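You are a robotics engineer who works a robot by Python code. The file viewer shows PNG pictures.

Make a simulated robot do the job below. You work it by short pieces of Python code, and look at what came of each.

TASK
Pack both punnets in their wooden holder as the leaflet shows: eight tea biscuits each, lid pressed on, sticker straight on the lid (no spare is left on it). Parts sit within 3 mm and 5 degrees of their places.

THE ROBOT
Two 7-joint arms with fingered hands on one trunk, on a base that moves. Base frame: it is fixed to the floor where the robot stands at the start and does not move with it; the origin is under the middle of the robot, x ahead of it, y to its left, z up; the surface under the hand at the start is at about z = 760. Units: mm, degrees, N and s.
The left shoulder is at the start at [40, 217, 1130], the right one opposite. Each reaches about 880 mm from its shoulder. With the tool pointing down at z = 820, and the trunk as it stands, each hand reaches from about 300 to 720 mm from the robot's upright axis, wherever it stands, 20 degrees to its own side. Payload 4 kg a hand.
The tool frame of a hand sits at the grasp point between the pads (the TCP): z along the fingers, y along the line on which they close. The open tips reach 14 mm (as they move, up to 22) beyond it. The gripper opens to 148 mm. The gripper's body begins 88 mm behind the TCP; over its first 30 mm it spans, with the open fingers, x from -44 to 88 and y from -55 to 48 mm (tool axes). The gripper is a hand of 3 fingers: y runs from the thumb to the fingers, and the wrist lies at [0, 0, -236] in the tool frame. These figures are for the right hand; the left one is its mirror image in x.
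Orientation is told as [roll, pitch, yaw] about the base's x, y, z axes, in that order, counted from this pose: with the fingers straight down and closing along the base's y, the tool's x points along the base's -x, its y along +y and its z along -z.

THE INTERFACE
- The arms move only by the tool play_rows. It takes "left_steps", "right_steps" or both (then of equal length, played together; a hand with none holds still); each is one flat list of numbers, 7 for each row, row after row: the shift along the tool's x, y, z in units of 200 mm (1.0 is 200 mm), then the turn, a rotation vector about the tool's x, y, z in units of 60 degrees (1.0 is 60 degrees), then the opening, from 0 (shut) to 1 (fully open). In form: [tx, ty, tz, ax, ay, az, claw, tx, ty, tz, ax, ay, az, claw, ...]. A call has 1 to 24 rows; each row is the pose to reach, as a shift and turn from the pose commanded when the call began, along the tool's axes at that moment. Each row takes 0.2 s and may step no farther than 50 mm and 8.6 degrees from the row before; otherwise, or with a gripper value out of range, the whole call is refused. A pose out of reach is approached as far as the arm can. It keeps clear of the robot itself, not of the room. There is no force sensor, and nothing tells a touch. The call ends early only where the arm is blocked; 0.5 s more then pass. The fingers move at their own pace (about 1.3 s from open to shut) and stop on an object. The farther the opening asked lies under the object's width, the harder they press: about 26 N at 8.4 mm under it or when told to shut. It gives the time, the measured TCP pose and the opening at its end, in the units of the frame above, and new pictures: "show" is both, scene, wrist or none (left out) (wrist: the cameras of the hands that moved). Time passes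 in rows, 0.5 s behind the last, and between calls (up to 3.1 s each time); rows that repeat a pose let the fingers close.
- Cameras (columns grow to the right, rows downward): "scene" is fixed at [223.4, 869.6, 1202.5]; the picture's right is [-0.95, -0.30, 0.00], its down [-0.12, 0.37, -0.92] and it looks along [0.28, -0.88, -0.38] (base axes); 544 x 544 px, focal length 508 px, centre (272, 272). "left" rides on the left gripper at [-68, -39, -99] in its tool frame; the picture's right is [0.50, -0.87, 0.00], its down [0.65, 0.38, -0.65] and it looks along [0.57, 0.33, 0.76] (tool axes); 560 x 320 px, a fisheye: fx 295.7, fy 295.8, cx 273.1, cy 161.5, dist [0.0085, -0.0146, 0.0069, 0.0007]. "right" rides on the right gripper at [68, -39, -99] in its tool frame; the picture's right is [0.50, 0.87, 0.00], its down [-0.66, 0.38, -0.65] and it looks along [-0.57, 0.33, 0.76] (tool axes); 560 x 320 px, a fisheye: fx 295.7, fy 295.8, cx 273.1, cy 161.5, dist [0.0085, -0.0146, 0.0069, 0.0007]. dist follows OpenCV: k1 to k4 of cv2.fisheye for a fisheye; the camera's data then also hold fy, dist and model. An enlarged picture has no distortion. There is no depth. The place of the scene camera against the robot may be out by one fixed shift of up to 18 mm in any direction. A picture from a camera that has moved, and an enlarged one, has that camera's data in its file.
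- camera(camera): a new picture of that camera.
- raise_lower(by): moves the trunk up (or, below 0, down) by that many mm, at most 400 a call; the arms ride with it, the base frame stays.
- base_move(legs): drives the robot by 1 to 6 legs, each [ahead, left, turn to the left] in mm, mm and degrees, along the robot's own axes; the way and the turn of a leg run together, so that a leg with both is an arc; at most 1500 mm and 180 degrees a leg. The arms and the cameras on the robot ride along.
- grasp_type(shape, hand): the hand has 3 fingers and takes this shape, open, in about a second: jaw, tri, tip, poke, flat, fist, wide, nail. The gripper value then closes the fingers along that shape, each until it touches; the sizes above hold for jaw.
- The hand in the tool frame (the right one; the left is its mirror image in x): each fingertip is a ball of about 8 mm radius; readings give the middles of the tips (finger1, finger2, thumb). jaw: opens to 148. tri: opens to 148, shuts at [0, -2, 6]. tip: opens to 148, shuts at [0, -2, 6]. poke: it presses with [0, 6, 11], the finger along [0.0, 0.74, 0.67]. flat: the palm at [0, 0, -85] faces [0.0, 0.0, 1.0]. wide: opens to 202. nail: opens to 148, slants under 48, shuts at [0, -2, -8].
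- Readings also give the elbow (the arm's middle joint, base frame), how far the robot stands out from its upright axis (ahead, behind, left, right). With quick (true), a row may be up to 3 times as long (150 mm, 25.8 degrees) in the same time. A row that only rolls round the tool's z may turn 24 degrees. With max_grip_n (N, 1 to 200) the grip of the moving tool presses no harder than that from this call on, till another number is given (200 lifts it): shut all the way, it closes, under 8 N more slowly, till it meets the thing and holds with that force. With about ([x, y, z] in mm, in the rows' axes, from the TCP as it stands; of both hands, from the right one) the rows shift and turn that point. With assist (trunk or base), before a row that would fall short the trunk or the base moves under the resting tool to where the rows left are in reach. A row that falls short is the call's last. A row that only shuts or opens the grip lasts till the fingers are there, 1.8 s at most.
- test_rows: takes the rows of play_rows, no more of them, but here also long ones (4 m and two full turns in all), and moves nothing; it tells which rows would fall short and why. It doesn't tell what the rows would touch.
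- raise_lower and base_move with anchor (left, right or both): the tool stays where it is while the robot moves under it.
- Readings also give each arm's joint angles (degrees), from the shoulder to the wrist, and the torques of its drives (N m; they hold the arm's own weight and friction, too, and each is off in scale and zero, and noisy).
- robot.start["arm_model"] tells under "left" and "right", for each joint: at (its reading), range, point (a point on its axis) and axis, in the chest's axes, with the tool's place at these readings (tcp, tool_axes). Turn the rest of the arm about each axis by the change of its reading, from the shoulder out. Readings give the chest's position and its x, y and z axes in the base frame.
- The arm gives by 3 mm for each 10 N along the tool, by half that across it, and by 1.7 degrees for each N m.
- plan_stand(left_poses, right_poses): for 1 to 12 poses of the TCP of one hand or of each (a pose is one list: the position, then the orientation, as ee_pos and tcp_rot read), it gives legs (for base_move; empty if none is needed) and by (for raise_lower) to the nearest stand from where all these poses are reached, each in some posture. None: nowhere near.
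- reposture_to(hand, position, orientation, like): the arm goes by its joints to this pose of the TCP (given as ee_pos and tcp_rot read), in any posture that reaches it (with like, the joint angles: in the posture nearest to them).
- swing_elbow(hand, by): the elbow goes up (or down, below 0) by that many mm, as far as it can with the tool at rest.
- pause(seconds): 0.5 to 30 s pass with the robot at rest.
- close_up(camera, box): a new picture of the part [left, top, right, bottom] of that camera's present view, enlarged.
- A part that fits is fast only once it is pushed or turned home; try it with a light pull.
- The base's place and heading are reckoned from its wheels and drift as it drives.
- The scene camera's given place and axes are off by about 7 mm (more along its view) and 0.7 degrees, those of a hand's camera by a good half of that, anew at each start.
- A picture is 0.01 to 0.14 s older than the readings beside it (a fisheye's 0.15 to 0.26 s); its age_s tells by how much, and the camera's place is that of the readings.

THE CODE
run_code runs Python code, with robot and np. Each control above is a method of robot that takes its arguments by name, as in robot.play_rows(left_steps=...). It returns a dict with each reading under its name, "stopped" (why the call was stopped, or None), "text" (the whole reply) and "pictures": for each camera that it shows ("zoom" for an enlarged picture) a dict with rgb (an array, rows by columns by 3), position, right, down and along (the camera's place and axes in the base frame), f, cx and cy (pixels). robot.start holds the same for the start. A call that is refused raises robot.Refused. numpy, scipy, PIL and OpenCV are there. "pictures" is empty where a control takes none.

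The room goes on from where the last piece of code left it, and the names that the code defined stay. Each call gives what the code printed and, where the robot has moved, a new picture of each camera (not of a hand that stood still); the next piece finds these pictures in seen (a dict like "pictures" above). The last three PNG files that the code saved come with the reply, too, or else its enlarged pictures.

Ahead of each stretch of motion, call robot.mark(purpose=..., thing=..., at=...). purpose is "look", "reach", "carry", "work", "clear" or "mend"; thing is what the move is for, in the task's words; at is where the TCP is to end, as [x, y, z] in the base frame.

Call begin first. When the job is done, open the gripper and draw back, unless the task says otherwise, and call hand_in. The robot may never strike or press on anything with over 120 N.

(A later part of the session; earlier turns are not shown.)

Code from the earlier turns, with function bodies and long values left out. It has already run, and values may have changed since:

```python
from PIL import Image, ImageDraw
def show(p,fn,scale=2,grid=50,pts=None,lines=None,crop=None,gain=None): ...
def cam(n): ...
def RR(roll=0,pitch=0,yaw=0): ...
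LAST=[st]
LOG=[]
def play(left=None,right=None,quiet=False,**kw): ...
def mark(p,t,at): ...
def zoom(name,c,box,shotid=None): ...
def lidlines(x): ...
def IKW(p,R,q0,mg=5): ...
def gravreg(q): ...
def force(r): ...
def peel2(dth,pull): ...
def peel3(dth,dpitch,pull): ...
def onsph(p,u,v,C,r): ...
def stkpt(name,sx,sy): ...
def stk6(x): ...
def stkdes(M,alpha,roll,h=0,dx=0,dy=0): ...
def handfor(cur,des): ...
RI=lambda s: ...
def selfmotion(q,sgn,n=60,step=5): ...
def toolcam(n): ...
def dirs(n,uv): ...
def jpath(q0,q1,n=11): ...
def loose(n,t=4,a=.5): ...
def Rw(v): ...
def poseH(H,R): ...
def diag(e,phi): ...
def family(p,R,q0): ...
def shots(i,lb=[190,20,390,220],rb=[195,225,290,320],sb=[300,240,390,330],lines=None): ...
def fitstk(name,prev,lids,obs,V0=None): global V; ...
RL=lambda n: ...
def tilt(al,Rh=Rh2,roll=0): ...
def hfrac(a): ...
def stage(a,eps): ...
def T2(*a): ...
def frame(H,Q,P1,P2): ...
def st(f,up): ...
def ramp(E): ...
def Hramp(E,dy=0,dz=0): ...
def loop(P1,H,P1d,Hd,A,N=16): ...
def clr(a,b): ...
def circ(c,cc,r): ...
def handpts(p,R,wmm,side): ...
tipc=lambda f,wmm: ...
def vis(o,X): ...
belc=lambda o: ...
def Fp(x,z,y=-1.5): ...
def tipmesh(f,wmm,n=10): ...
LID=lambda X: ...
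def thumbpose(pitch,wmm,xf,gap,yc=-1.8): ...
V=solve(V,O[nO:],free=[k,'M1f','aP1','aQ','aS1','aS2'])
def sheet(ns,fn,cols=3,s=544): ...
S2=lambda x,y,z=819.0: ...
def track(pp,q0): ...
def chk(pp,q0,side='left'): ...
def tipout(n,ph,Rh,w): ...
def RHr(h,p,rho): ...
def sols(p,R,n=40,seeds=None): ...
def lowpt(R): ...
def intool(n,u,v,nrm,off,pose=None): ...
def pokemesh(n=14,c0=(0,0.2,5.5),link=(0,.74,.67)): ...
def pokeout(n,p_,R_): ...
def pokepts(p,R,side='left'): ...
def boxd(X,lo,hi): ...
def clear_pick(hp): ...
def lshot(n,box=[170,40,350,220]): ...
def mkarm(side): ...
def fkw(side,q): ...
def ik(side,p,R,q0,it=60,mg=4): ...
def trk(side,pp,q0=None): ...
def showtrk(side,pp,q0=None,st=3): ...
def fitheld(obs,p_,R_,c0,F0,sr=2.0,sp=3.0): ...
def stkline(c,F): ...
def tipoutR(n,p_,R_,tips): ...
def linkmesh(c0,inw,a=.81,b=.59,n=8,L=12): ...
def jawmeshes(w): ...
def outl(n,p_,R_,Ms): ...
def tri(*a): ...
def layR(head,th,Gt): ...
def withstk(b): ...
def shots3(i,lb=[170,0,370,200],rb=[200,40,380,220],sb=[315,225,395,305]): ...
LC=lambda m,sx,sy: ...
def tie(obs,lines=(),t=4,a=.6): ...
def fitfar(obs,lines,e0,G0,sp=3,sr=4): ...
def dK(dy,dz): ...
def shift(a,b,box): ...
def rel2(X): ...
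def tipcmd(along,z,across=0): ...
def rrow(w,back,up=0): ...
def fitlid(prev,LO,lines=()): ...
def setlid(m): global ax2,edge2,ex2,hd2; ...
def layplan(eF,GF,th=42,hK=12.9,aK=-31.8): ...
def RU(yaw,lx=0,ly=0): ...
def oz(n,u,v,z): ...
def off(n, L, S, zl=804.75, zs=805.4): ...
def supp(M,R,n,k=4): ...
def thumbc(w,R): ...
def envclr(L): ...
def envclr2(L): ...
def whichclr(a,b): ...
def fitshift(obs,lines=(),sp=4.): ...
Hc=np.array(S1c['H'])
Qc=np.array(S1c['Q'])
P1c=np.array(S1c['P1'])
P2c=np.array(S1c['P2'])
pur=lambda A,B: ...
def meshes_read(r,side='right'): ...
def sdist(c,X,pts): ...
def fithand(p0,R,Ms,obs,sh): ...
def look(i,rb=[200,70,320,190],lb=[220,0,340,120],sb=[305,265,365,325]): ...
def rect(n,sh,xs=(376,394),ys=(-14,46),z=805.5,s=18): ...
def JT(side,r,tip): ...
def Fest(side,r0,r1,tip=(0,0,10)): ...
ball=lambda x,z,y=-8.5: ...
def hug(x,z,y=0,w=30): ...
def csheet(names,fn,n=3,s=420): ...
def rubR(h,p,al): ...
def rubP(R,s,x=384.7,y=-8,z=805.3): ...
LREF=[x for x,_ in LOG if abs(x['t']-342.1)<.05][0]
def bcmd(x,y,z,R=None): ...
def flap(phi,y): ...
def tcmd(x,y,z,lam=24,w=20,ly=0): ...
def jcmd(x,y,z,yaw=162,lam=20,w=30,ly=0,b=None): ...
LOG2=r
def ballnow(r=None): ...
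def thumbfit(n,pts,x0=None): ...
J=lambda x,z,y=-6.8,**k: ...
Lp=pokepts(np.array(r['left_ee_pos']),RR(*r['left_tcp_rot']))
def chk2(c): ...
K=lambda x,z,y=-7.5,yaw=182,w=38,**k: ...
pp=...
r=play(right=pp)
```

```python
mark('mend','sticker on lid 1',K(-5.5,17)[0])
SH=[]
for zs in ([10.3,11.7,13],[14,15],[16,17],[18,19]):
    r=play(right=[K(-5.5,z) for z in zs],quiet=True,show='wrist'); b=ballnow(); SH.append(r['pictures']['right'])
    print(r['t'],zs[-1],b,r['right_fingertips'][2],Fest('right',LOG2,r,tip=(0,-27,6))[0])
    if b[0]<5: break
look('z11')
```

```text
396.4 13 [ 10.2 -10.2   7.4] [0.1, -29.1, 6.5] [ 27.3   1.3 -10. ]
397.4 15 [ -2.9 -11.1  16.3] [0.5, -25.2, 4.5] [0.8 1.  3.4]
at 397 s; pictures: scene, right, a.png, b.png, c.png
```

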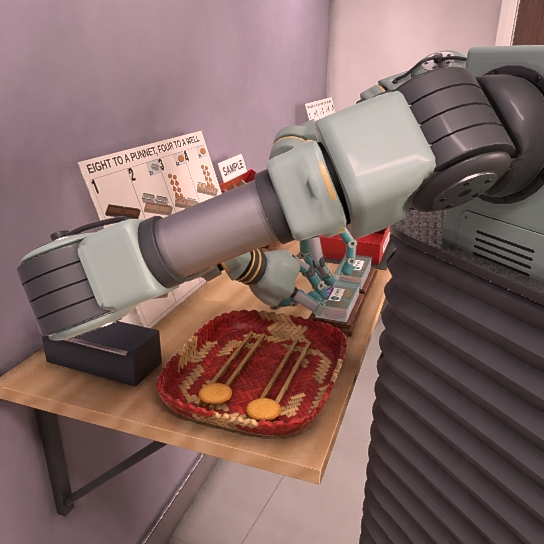

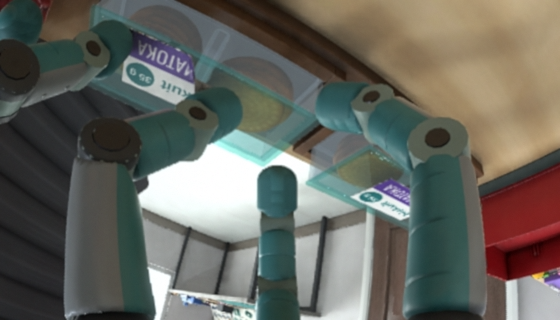

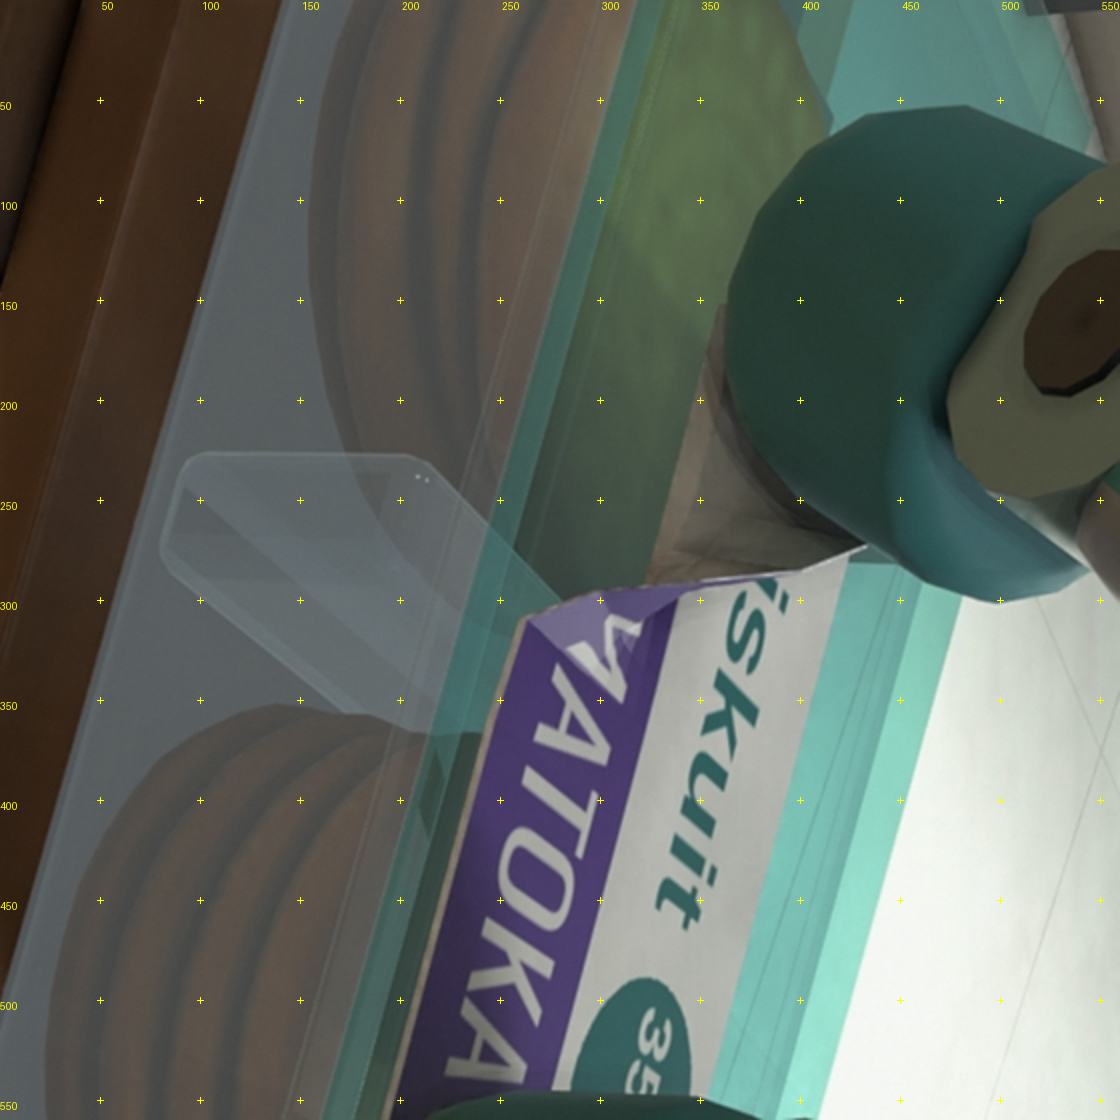

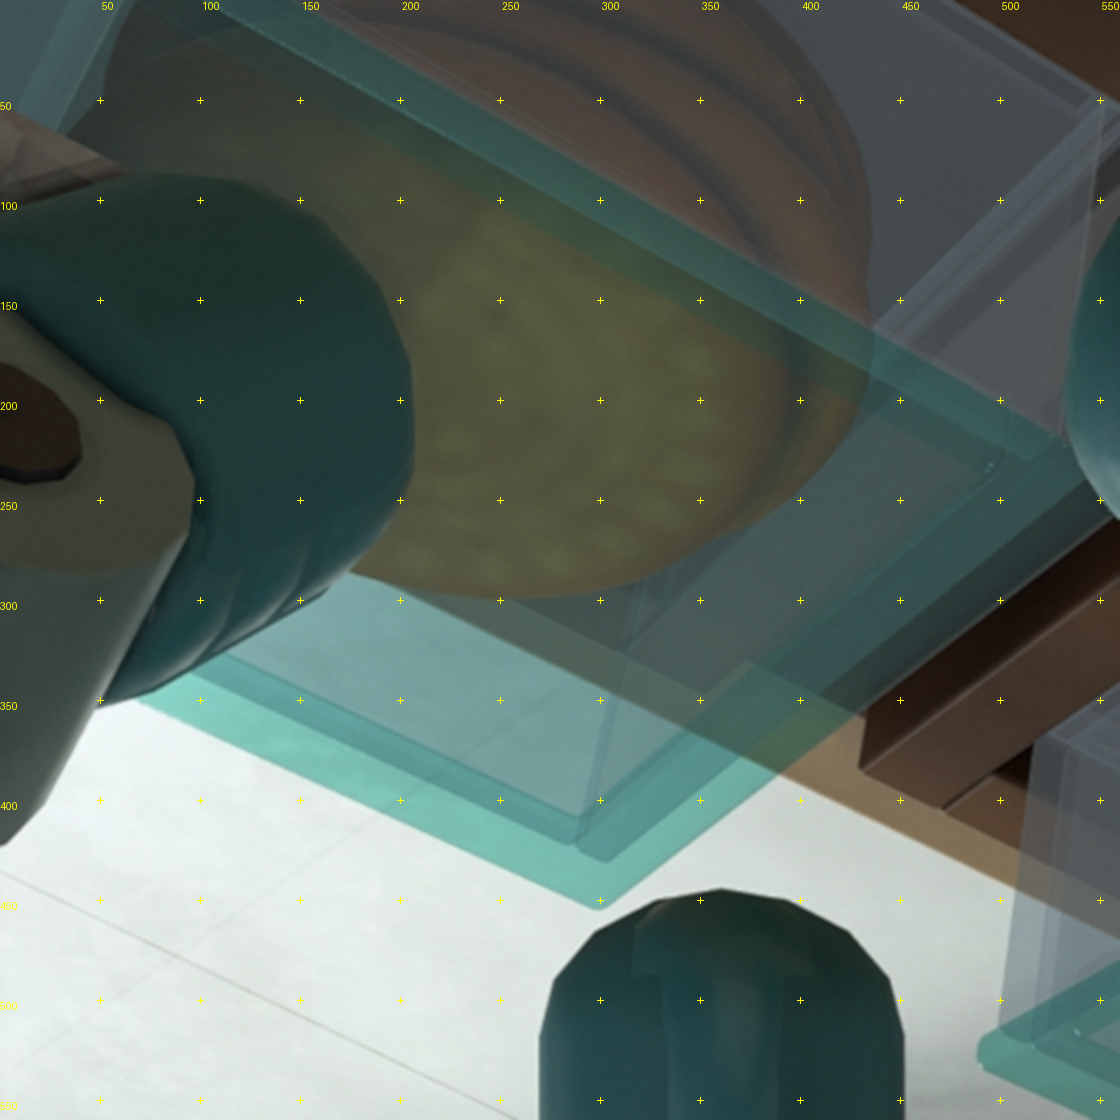

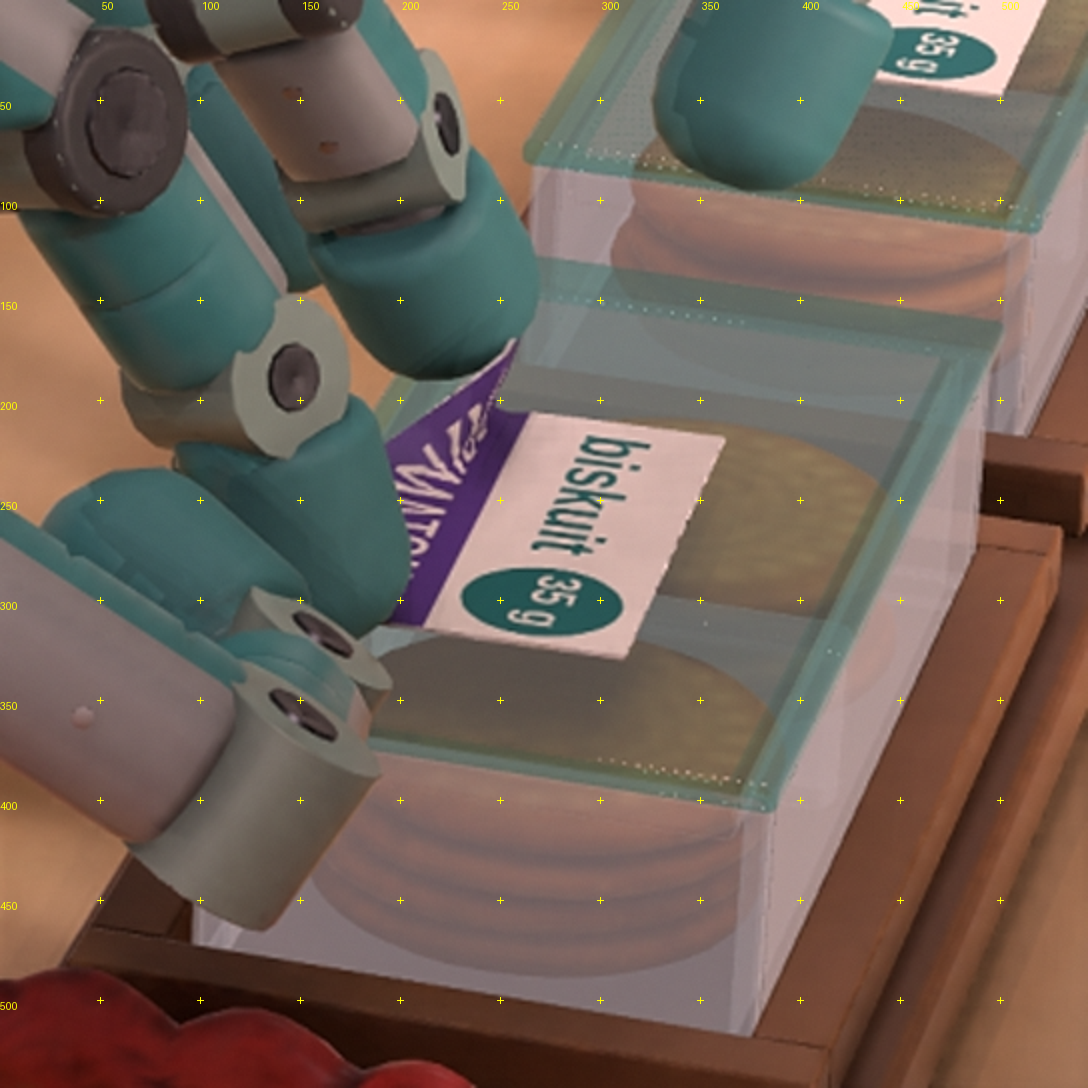

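```python
print(Hc,Qc,P1c,P2c)
def flaplines(phi,d=np.zeros(3)):
    return [np.array([flap(0,-10.6)+[-12,0,0],flap(phi,-10.6),flap(phi,7.4),flap(0,7.4)+[-12,0,0],flap(0,-10.6)+[-12,0,0]])+d, np.array([Hc,Qc,P2c,P1c,Hc])+d]
zoom('sz12','scene',[320,276,350,306]); zoom('rz12','right',[160,60,240,140]); zoom('lz12','left',[275,10,335,70])
for n,fn in zip('srl',['a.png','b.png','c.png']): show(cam(n+'z12'),fn,scale=2,grid=50,lines=flaplines(90))
```

```text
[384.75 -10.6  805.5 ] [383.91  43.7  805.47] [347.73  43.21 805.45] [348.55 -11.15 805.5 ]
at 397 s; pictures: a.png, b.png, c.png
```

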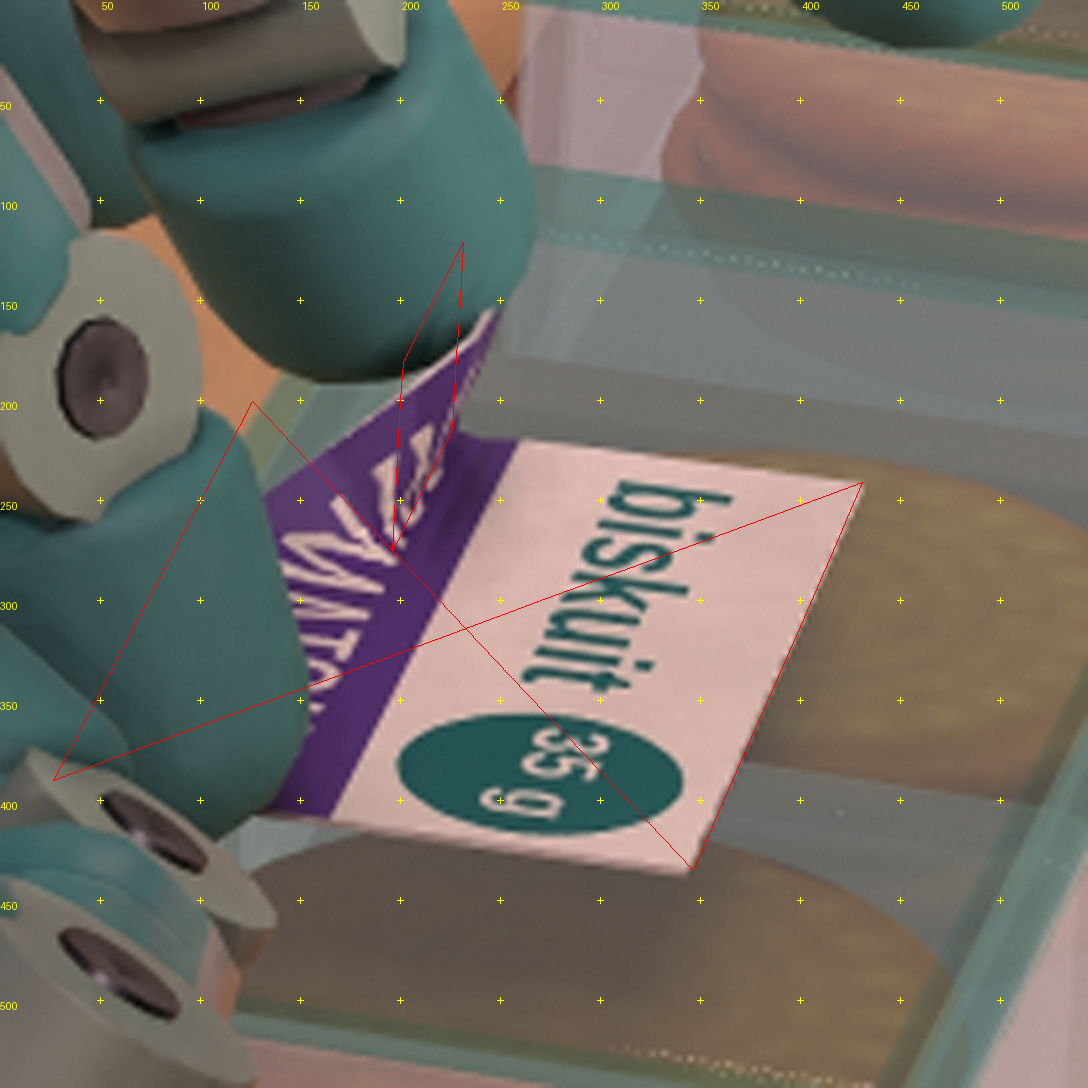

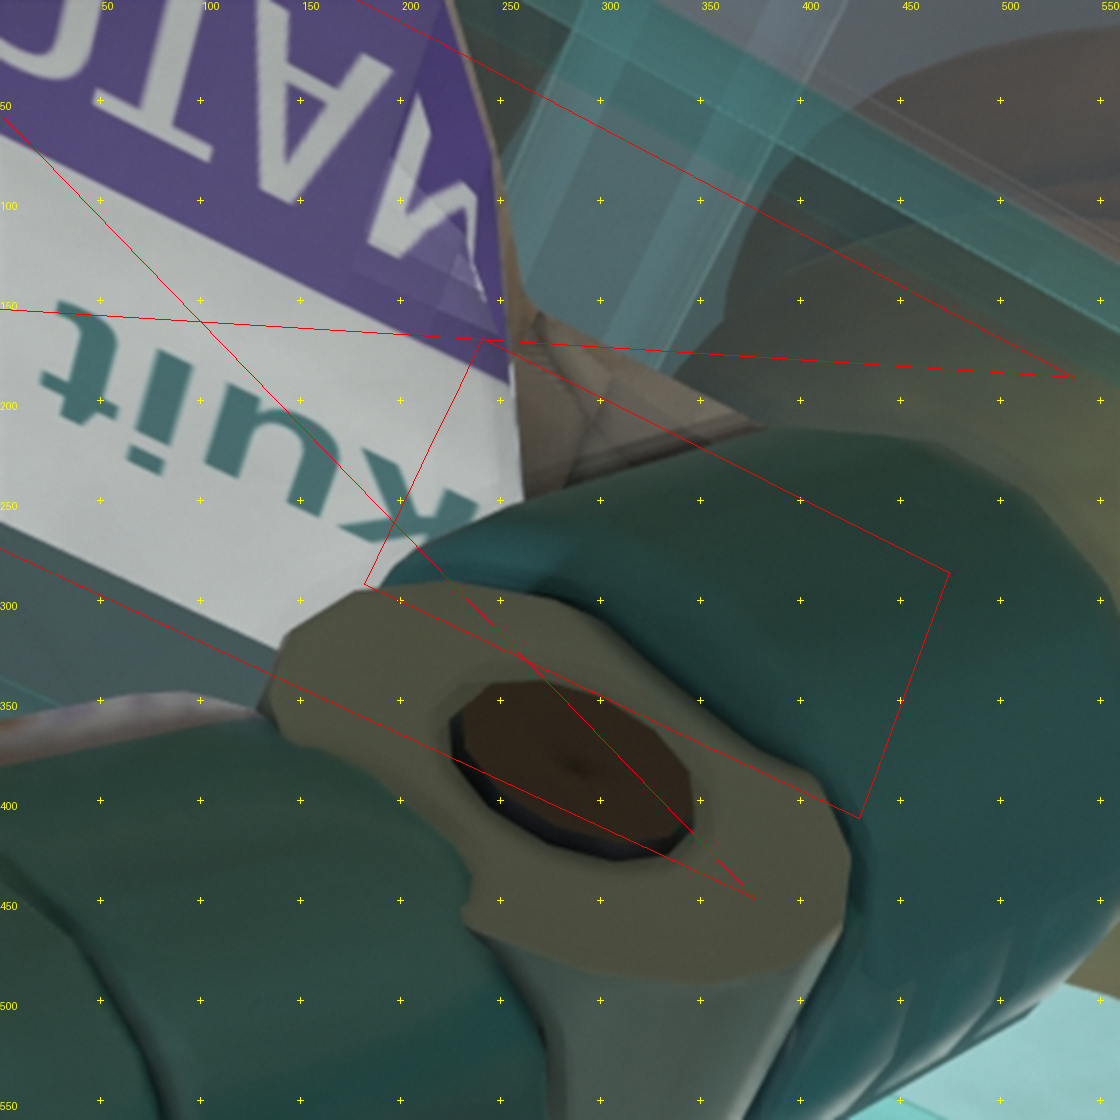

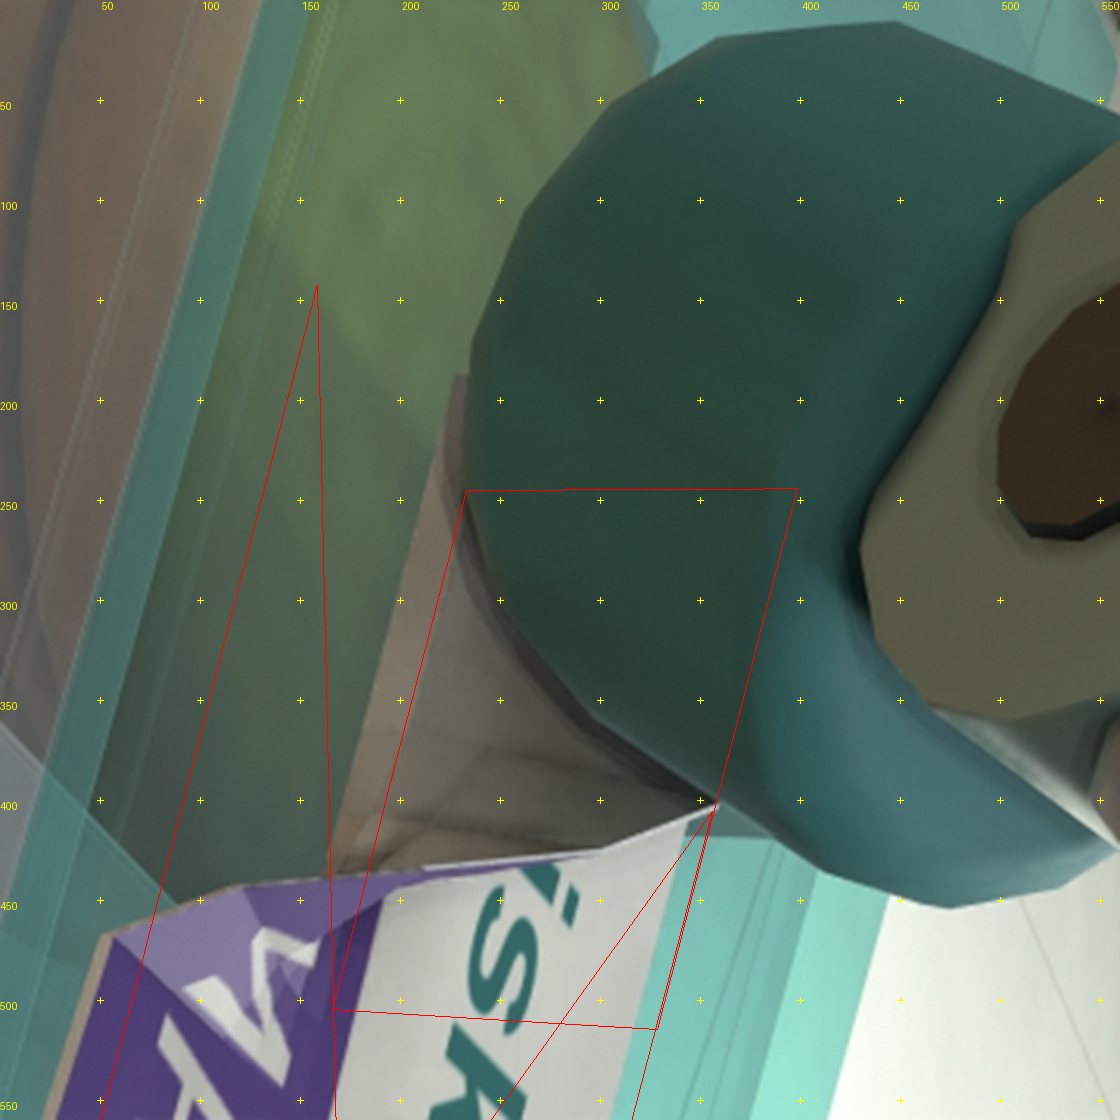

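```python
pp=[K(-6,14,y=-7),K(-6,12.8,y=-6,yaw=180),K(-5.2,12,y=-5,yaw=175),K(-4.5,11.8,y=-4,yaw=168,lam=19),K(-4,11.8,y=-3.5,yaw=160,lam=18)]
for c in pp[::2]: print(chk2(c))
mark('mend','sticker on lid 1',pp[-1][0])
r=play(right=pp)
print(ballnow(),Fest('right',LOG2,r,tip=(0,-27,6)))
def look2(i,rb=[160,50,300,190],lb=[250,0,370,120],sb=[315,272,357,314]): shots3(i,lb=lb,rb=rb,sb=sb)
look2('z13')
```

```text
clr 7.6 (7,7) f2 [-24.5 -48.   21.9] q [  97.  -10. -120.   70.  -91.   97.  -96.] e0.0
clr 4.2 (7,7) f2 [-28.3 -43.   21.6] q [  97.  -10. -120.   70.  -91.   97.  -88.] e0.0
clr 4.5 (7,7) f2 [-36.  -33.3  23.3] q [  98.   -7. -119.   75.  -92.   94.  -69.] e0.0
right t 399.1 pos [374.8, -34.4, 824.8] err [-0.77 -5.83 -0.56] rot [6.5, -16.7, 159.0] w 37.6 tips [[24.0, 14.3, 6.6], [-23.6, 14.0, 5.4], [0.4, -24.6, 4.9]] q [97.6, -7.2, -119.2, 75.4, -92.4, 94.0, -69.0] elb [214.0, -142.0, 1164.2]
[ -2.7 -11.4  12.8] (array([ 0.1, -4.2,  1.4]), array([-1.6 , -1.64,  1.4 ,  1.56,  0.74, -0.08,  0.01]), array([-1.46, -1.89,  1.  ,  0.99,  0.8 , -0.09, -0.03]))
at 399 s; pictures: scene, right, a.png, b.png, c.png
```

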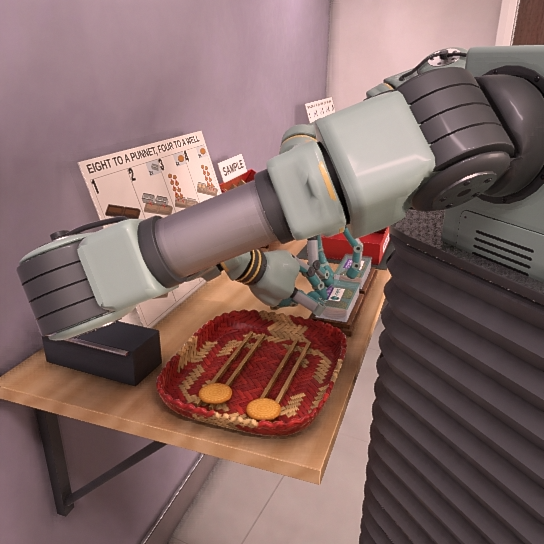

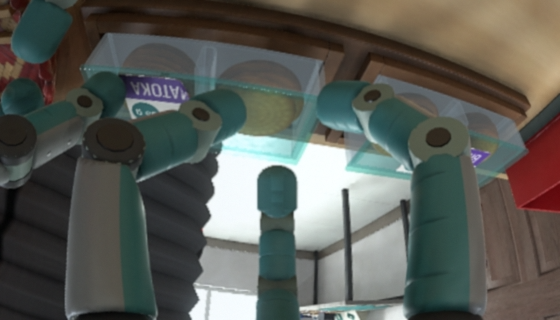

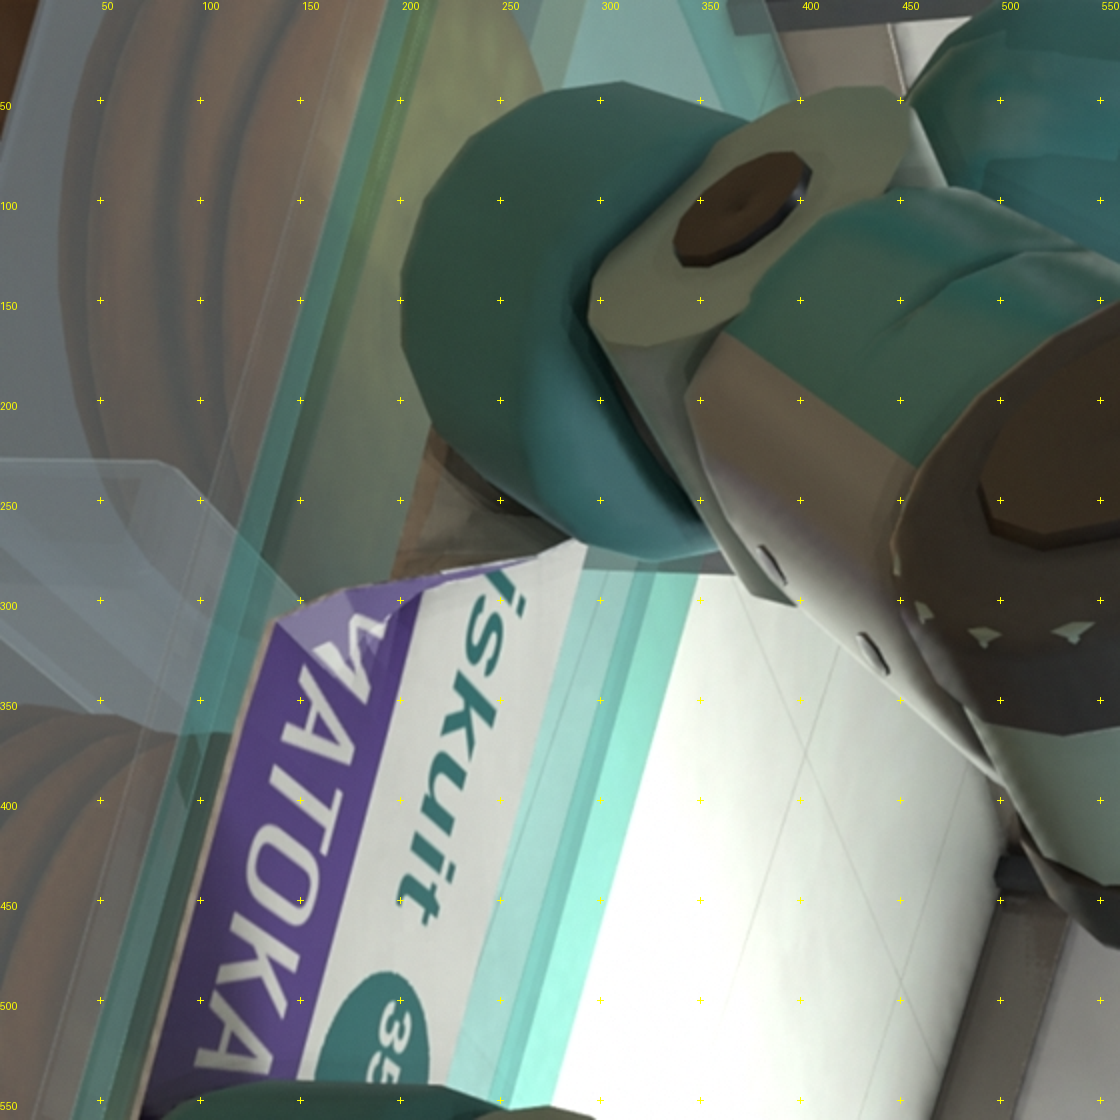

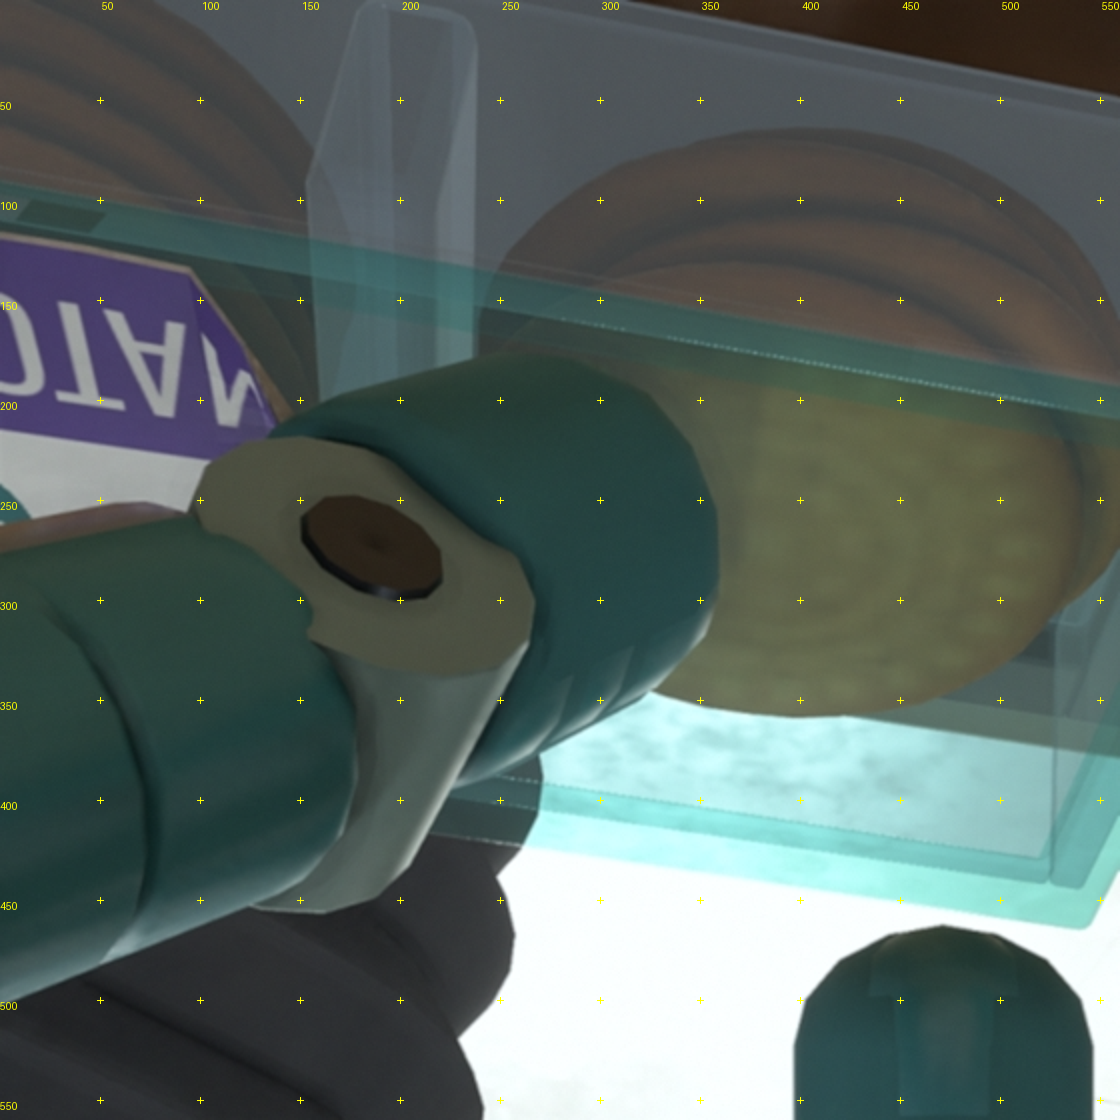

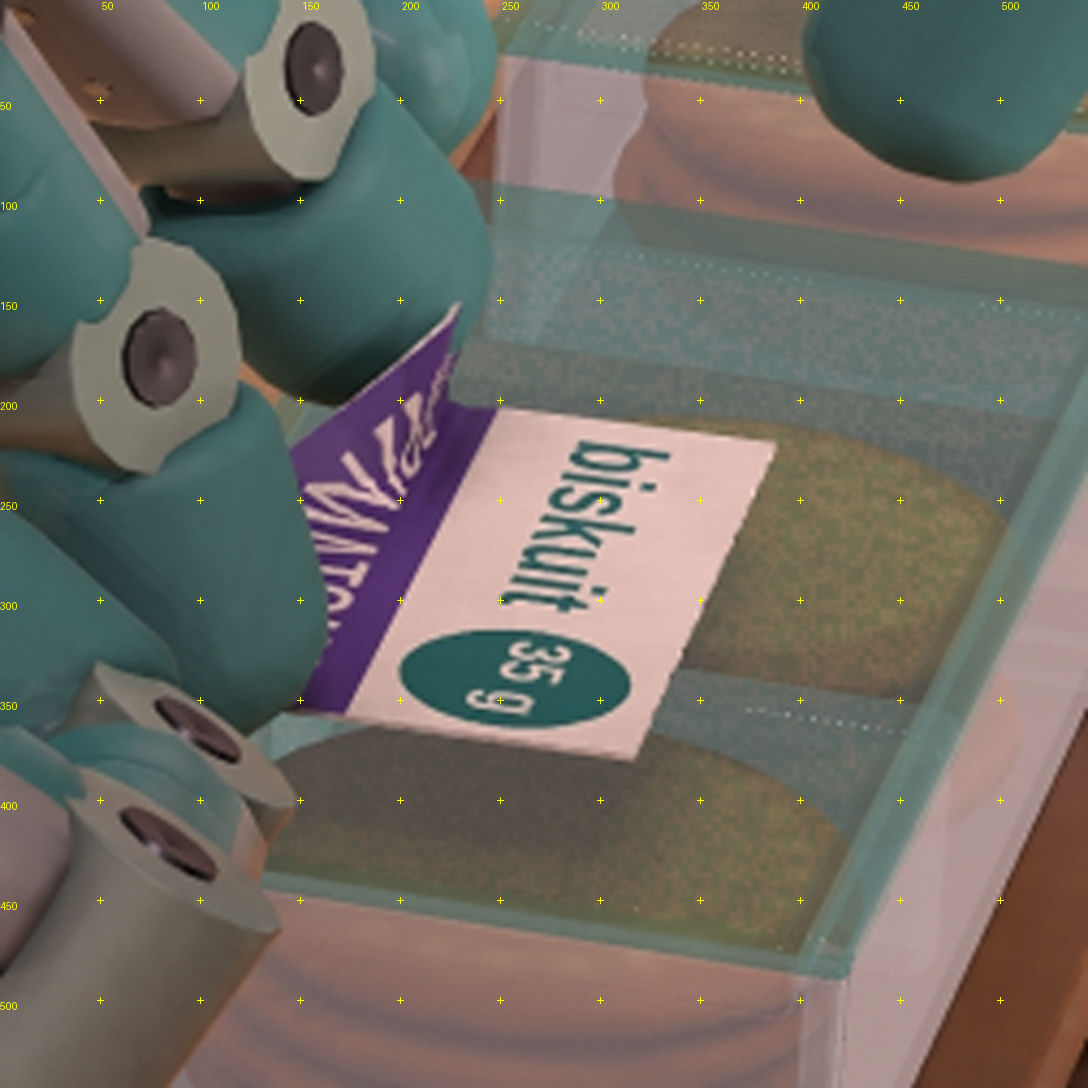

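```python
for r,c in LOG[-6:]:
    print(r['t'],r['left_ee_pos'],r['left_tcp_rot'],r['left_fingertips'][2],r['left_joint torques'],Fest('left',LREF,r)[0])
zoom('sz14','scene',[300,250,350,300]); show(cam('sz14'),'a.png',scale=2,grid=0)
p=robot.camera(camera='left')['pictures']['left']; Image.fromarray(p['rgb']).resize((1120,640),Image.BICUBIC).save('b.png')
p=robot.camera(camera='right')['pictures']['right']; Image.fromarray(p['rgb']).resize((1120,640),Image.BICUBIC).save('c.png')
```

```text
390.1 [385.2, 52.7, 815.9] [-57.6, 16.8, -31.7] [-0.1, 0.9, 6.7] [2.15, 1.98, -2.75, -3.76, -3.58, -0.69, 0.03] [ 3.  18.1 34.6]
392.0 [385.2, 50.8, 814.8] [-57.4, 16.5, -31.5] [0.4, 1.1, 4.9] [0.84, 1.5, -2.91, -3.2, -3.32, -0.45, 0.02] [ 4.6 17.4 34.1]
395.4 [386.9, 53.0, 815.8] [-57.7, 16.8, -31.7] [0.1, -0.8, 6.6] [2.89, 2.38, -2.26, -4.01, -3.66, -0.99, 0.05] [ 2.  18.9 34.2]
396.4 [385.8, 53.0, 814.9] [-57.7, 16.8, -31.7] [0.1, 0.2, 6.1] [1.97, 2.66, -2.62, -4.41, -3.83, -0.94, 0.03] [ 1.8 19.  35.7]
397.4 [384.7, 50.6, 816.6] [-57.4, 16.6, -31.5] [-0.5, 1.1, 4.6] [0.75, 1.35, -3.02, -3.25, -3.18, -0.39, -0.03] [ 4.9 17.2 33.7]
399.1 [384.8, 50.8, 816.5] [-57.4, 16.5, -31.4] [-0.5, 1.1, 4.6] [1.14, 1.41, -2.82, -3.23, -3.38, -0.65, 0.01] [ 4.4 18.5 34.3]
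at 399 s; pictures: a.png, b.png, c.png
```

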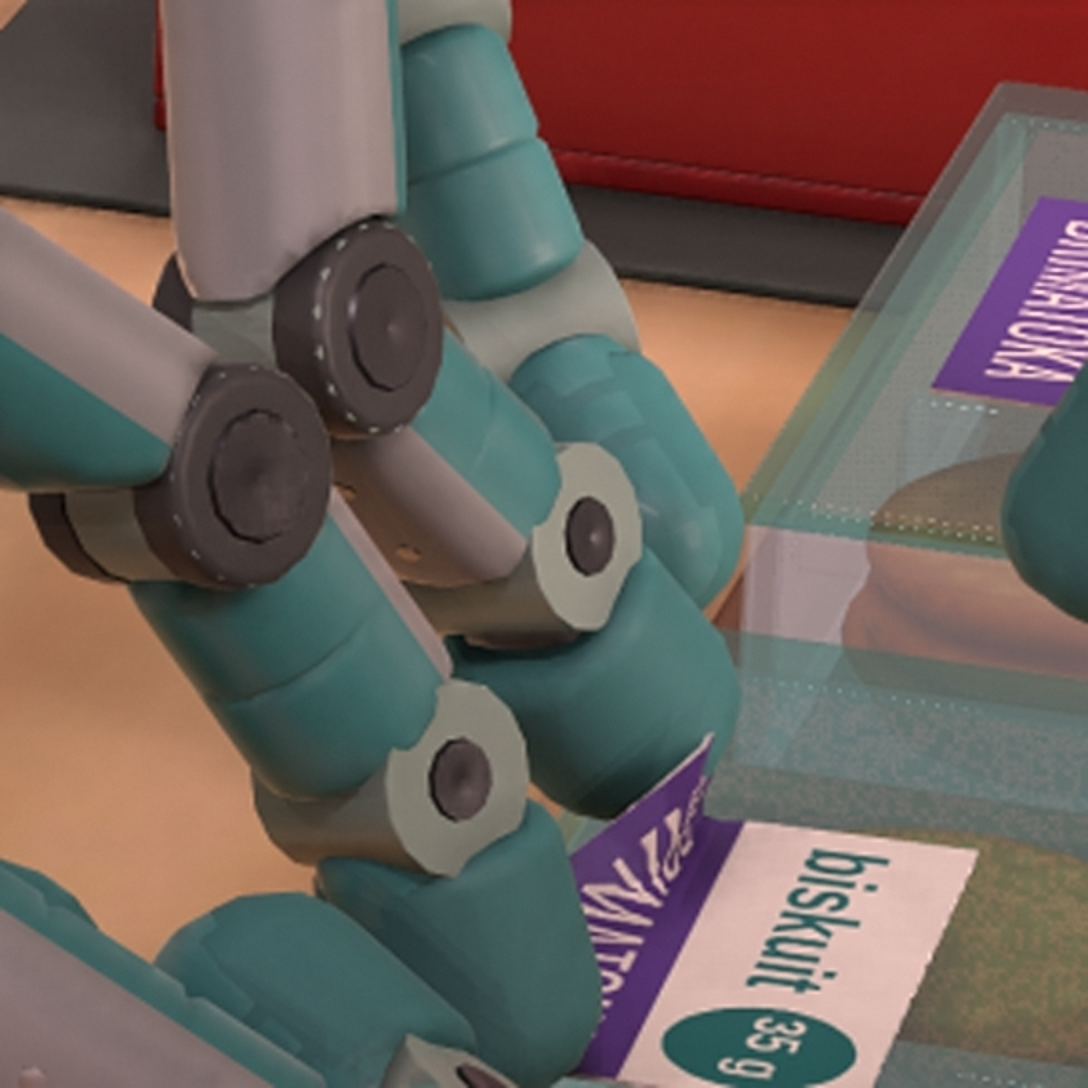

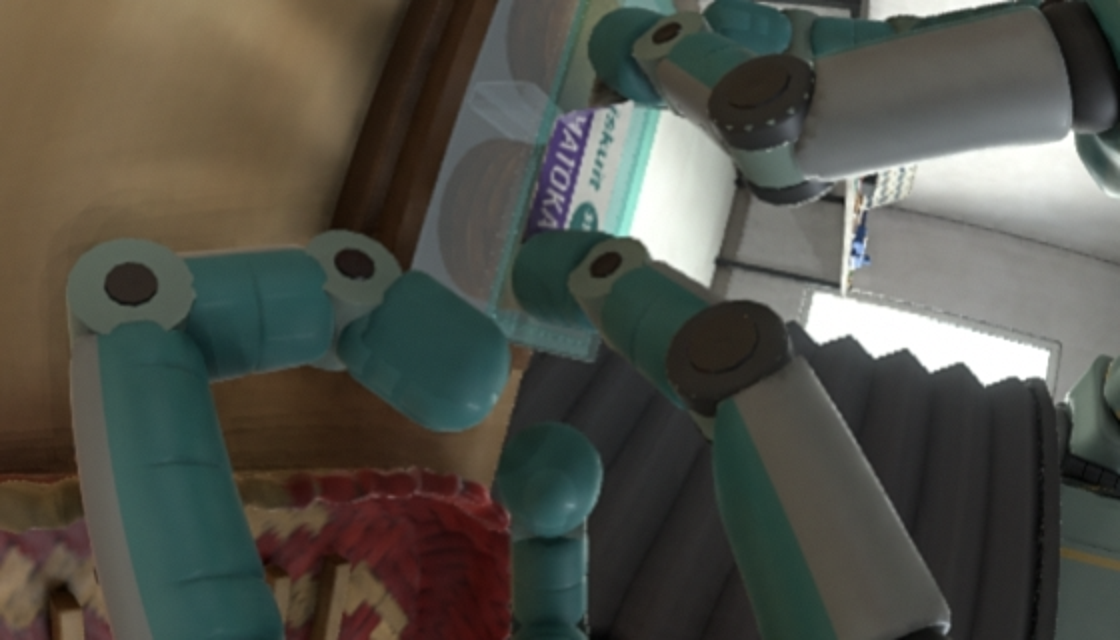

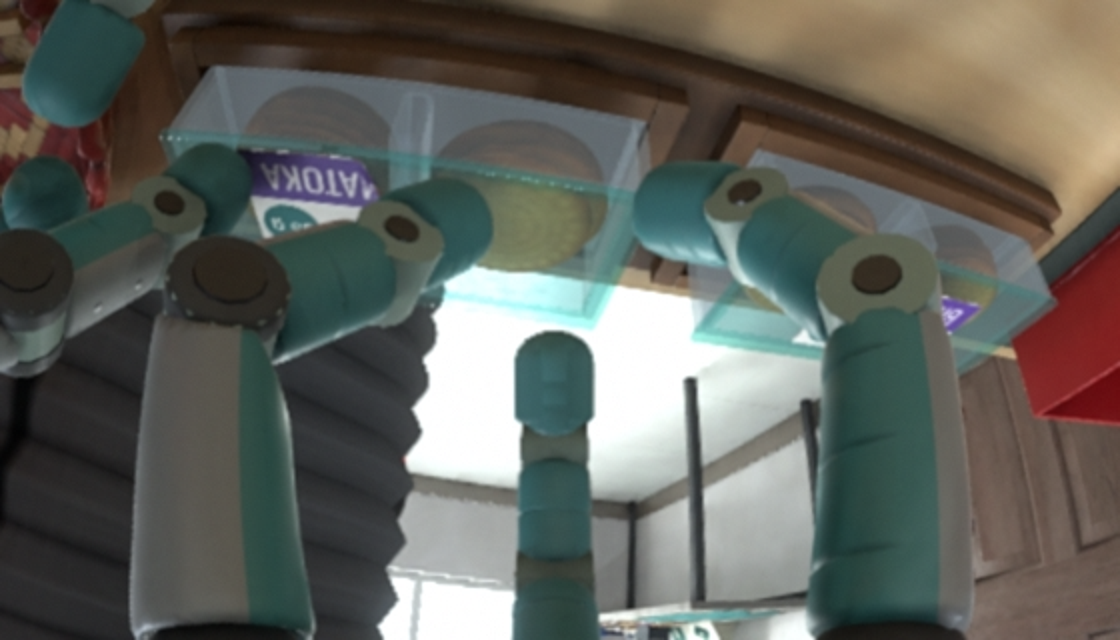

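```python
print(V['M1f'])
zoom('rz15','right',[70,20,330,170]); c=cam('rz15')
show(c,'a.png',scale=2,grid=50,lines=lidlines(V['M1f'])+flaplines(99)[:1])
show(cam('lz13'),'b.png',scale=2,grid=50,lines=lidlines(V['M1f'])+flaplines(99)[:1])
show(cam('sz13'),'c.png',scale=2,grid=50,lines=lidlines(V['M1f'])+flaplines(99)[:1])
```

```text
[356.18   7.06 804.49  -0.43   0.02  -1.19]
at 399 s; pictures: a.png, b.png, c.png
```

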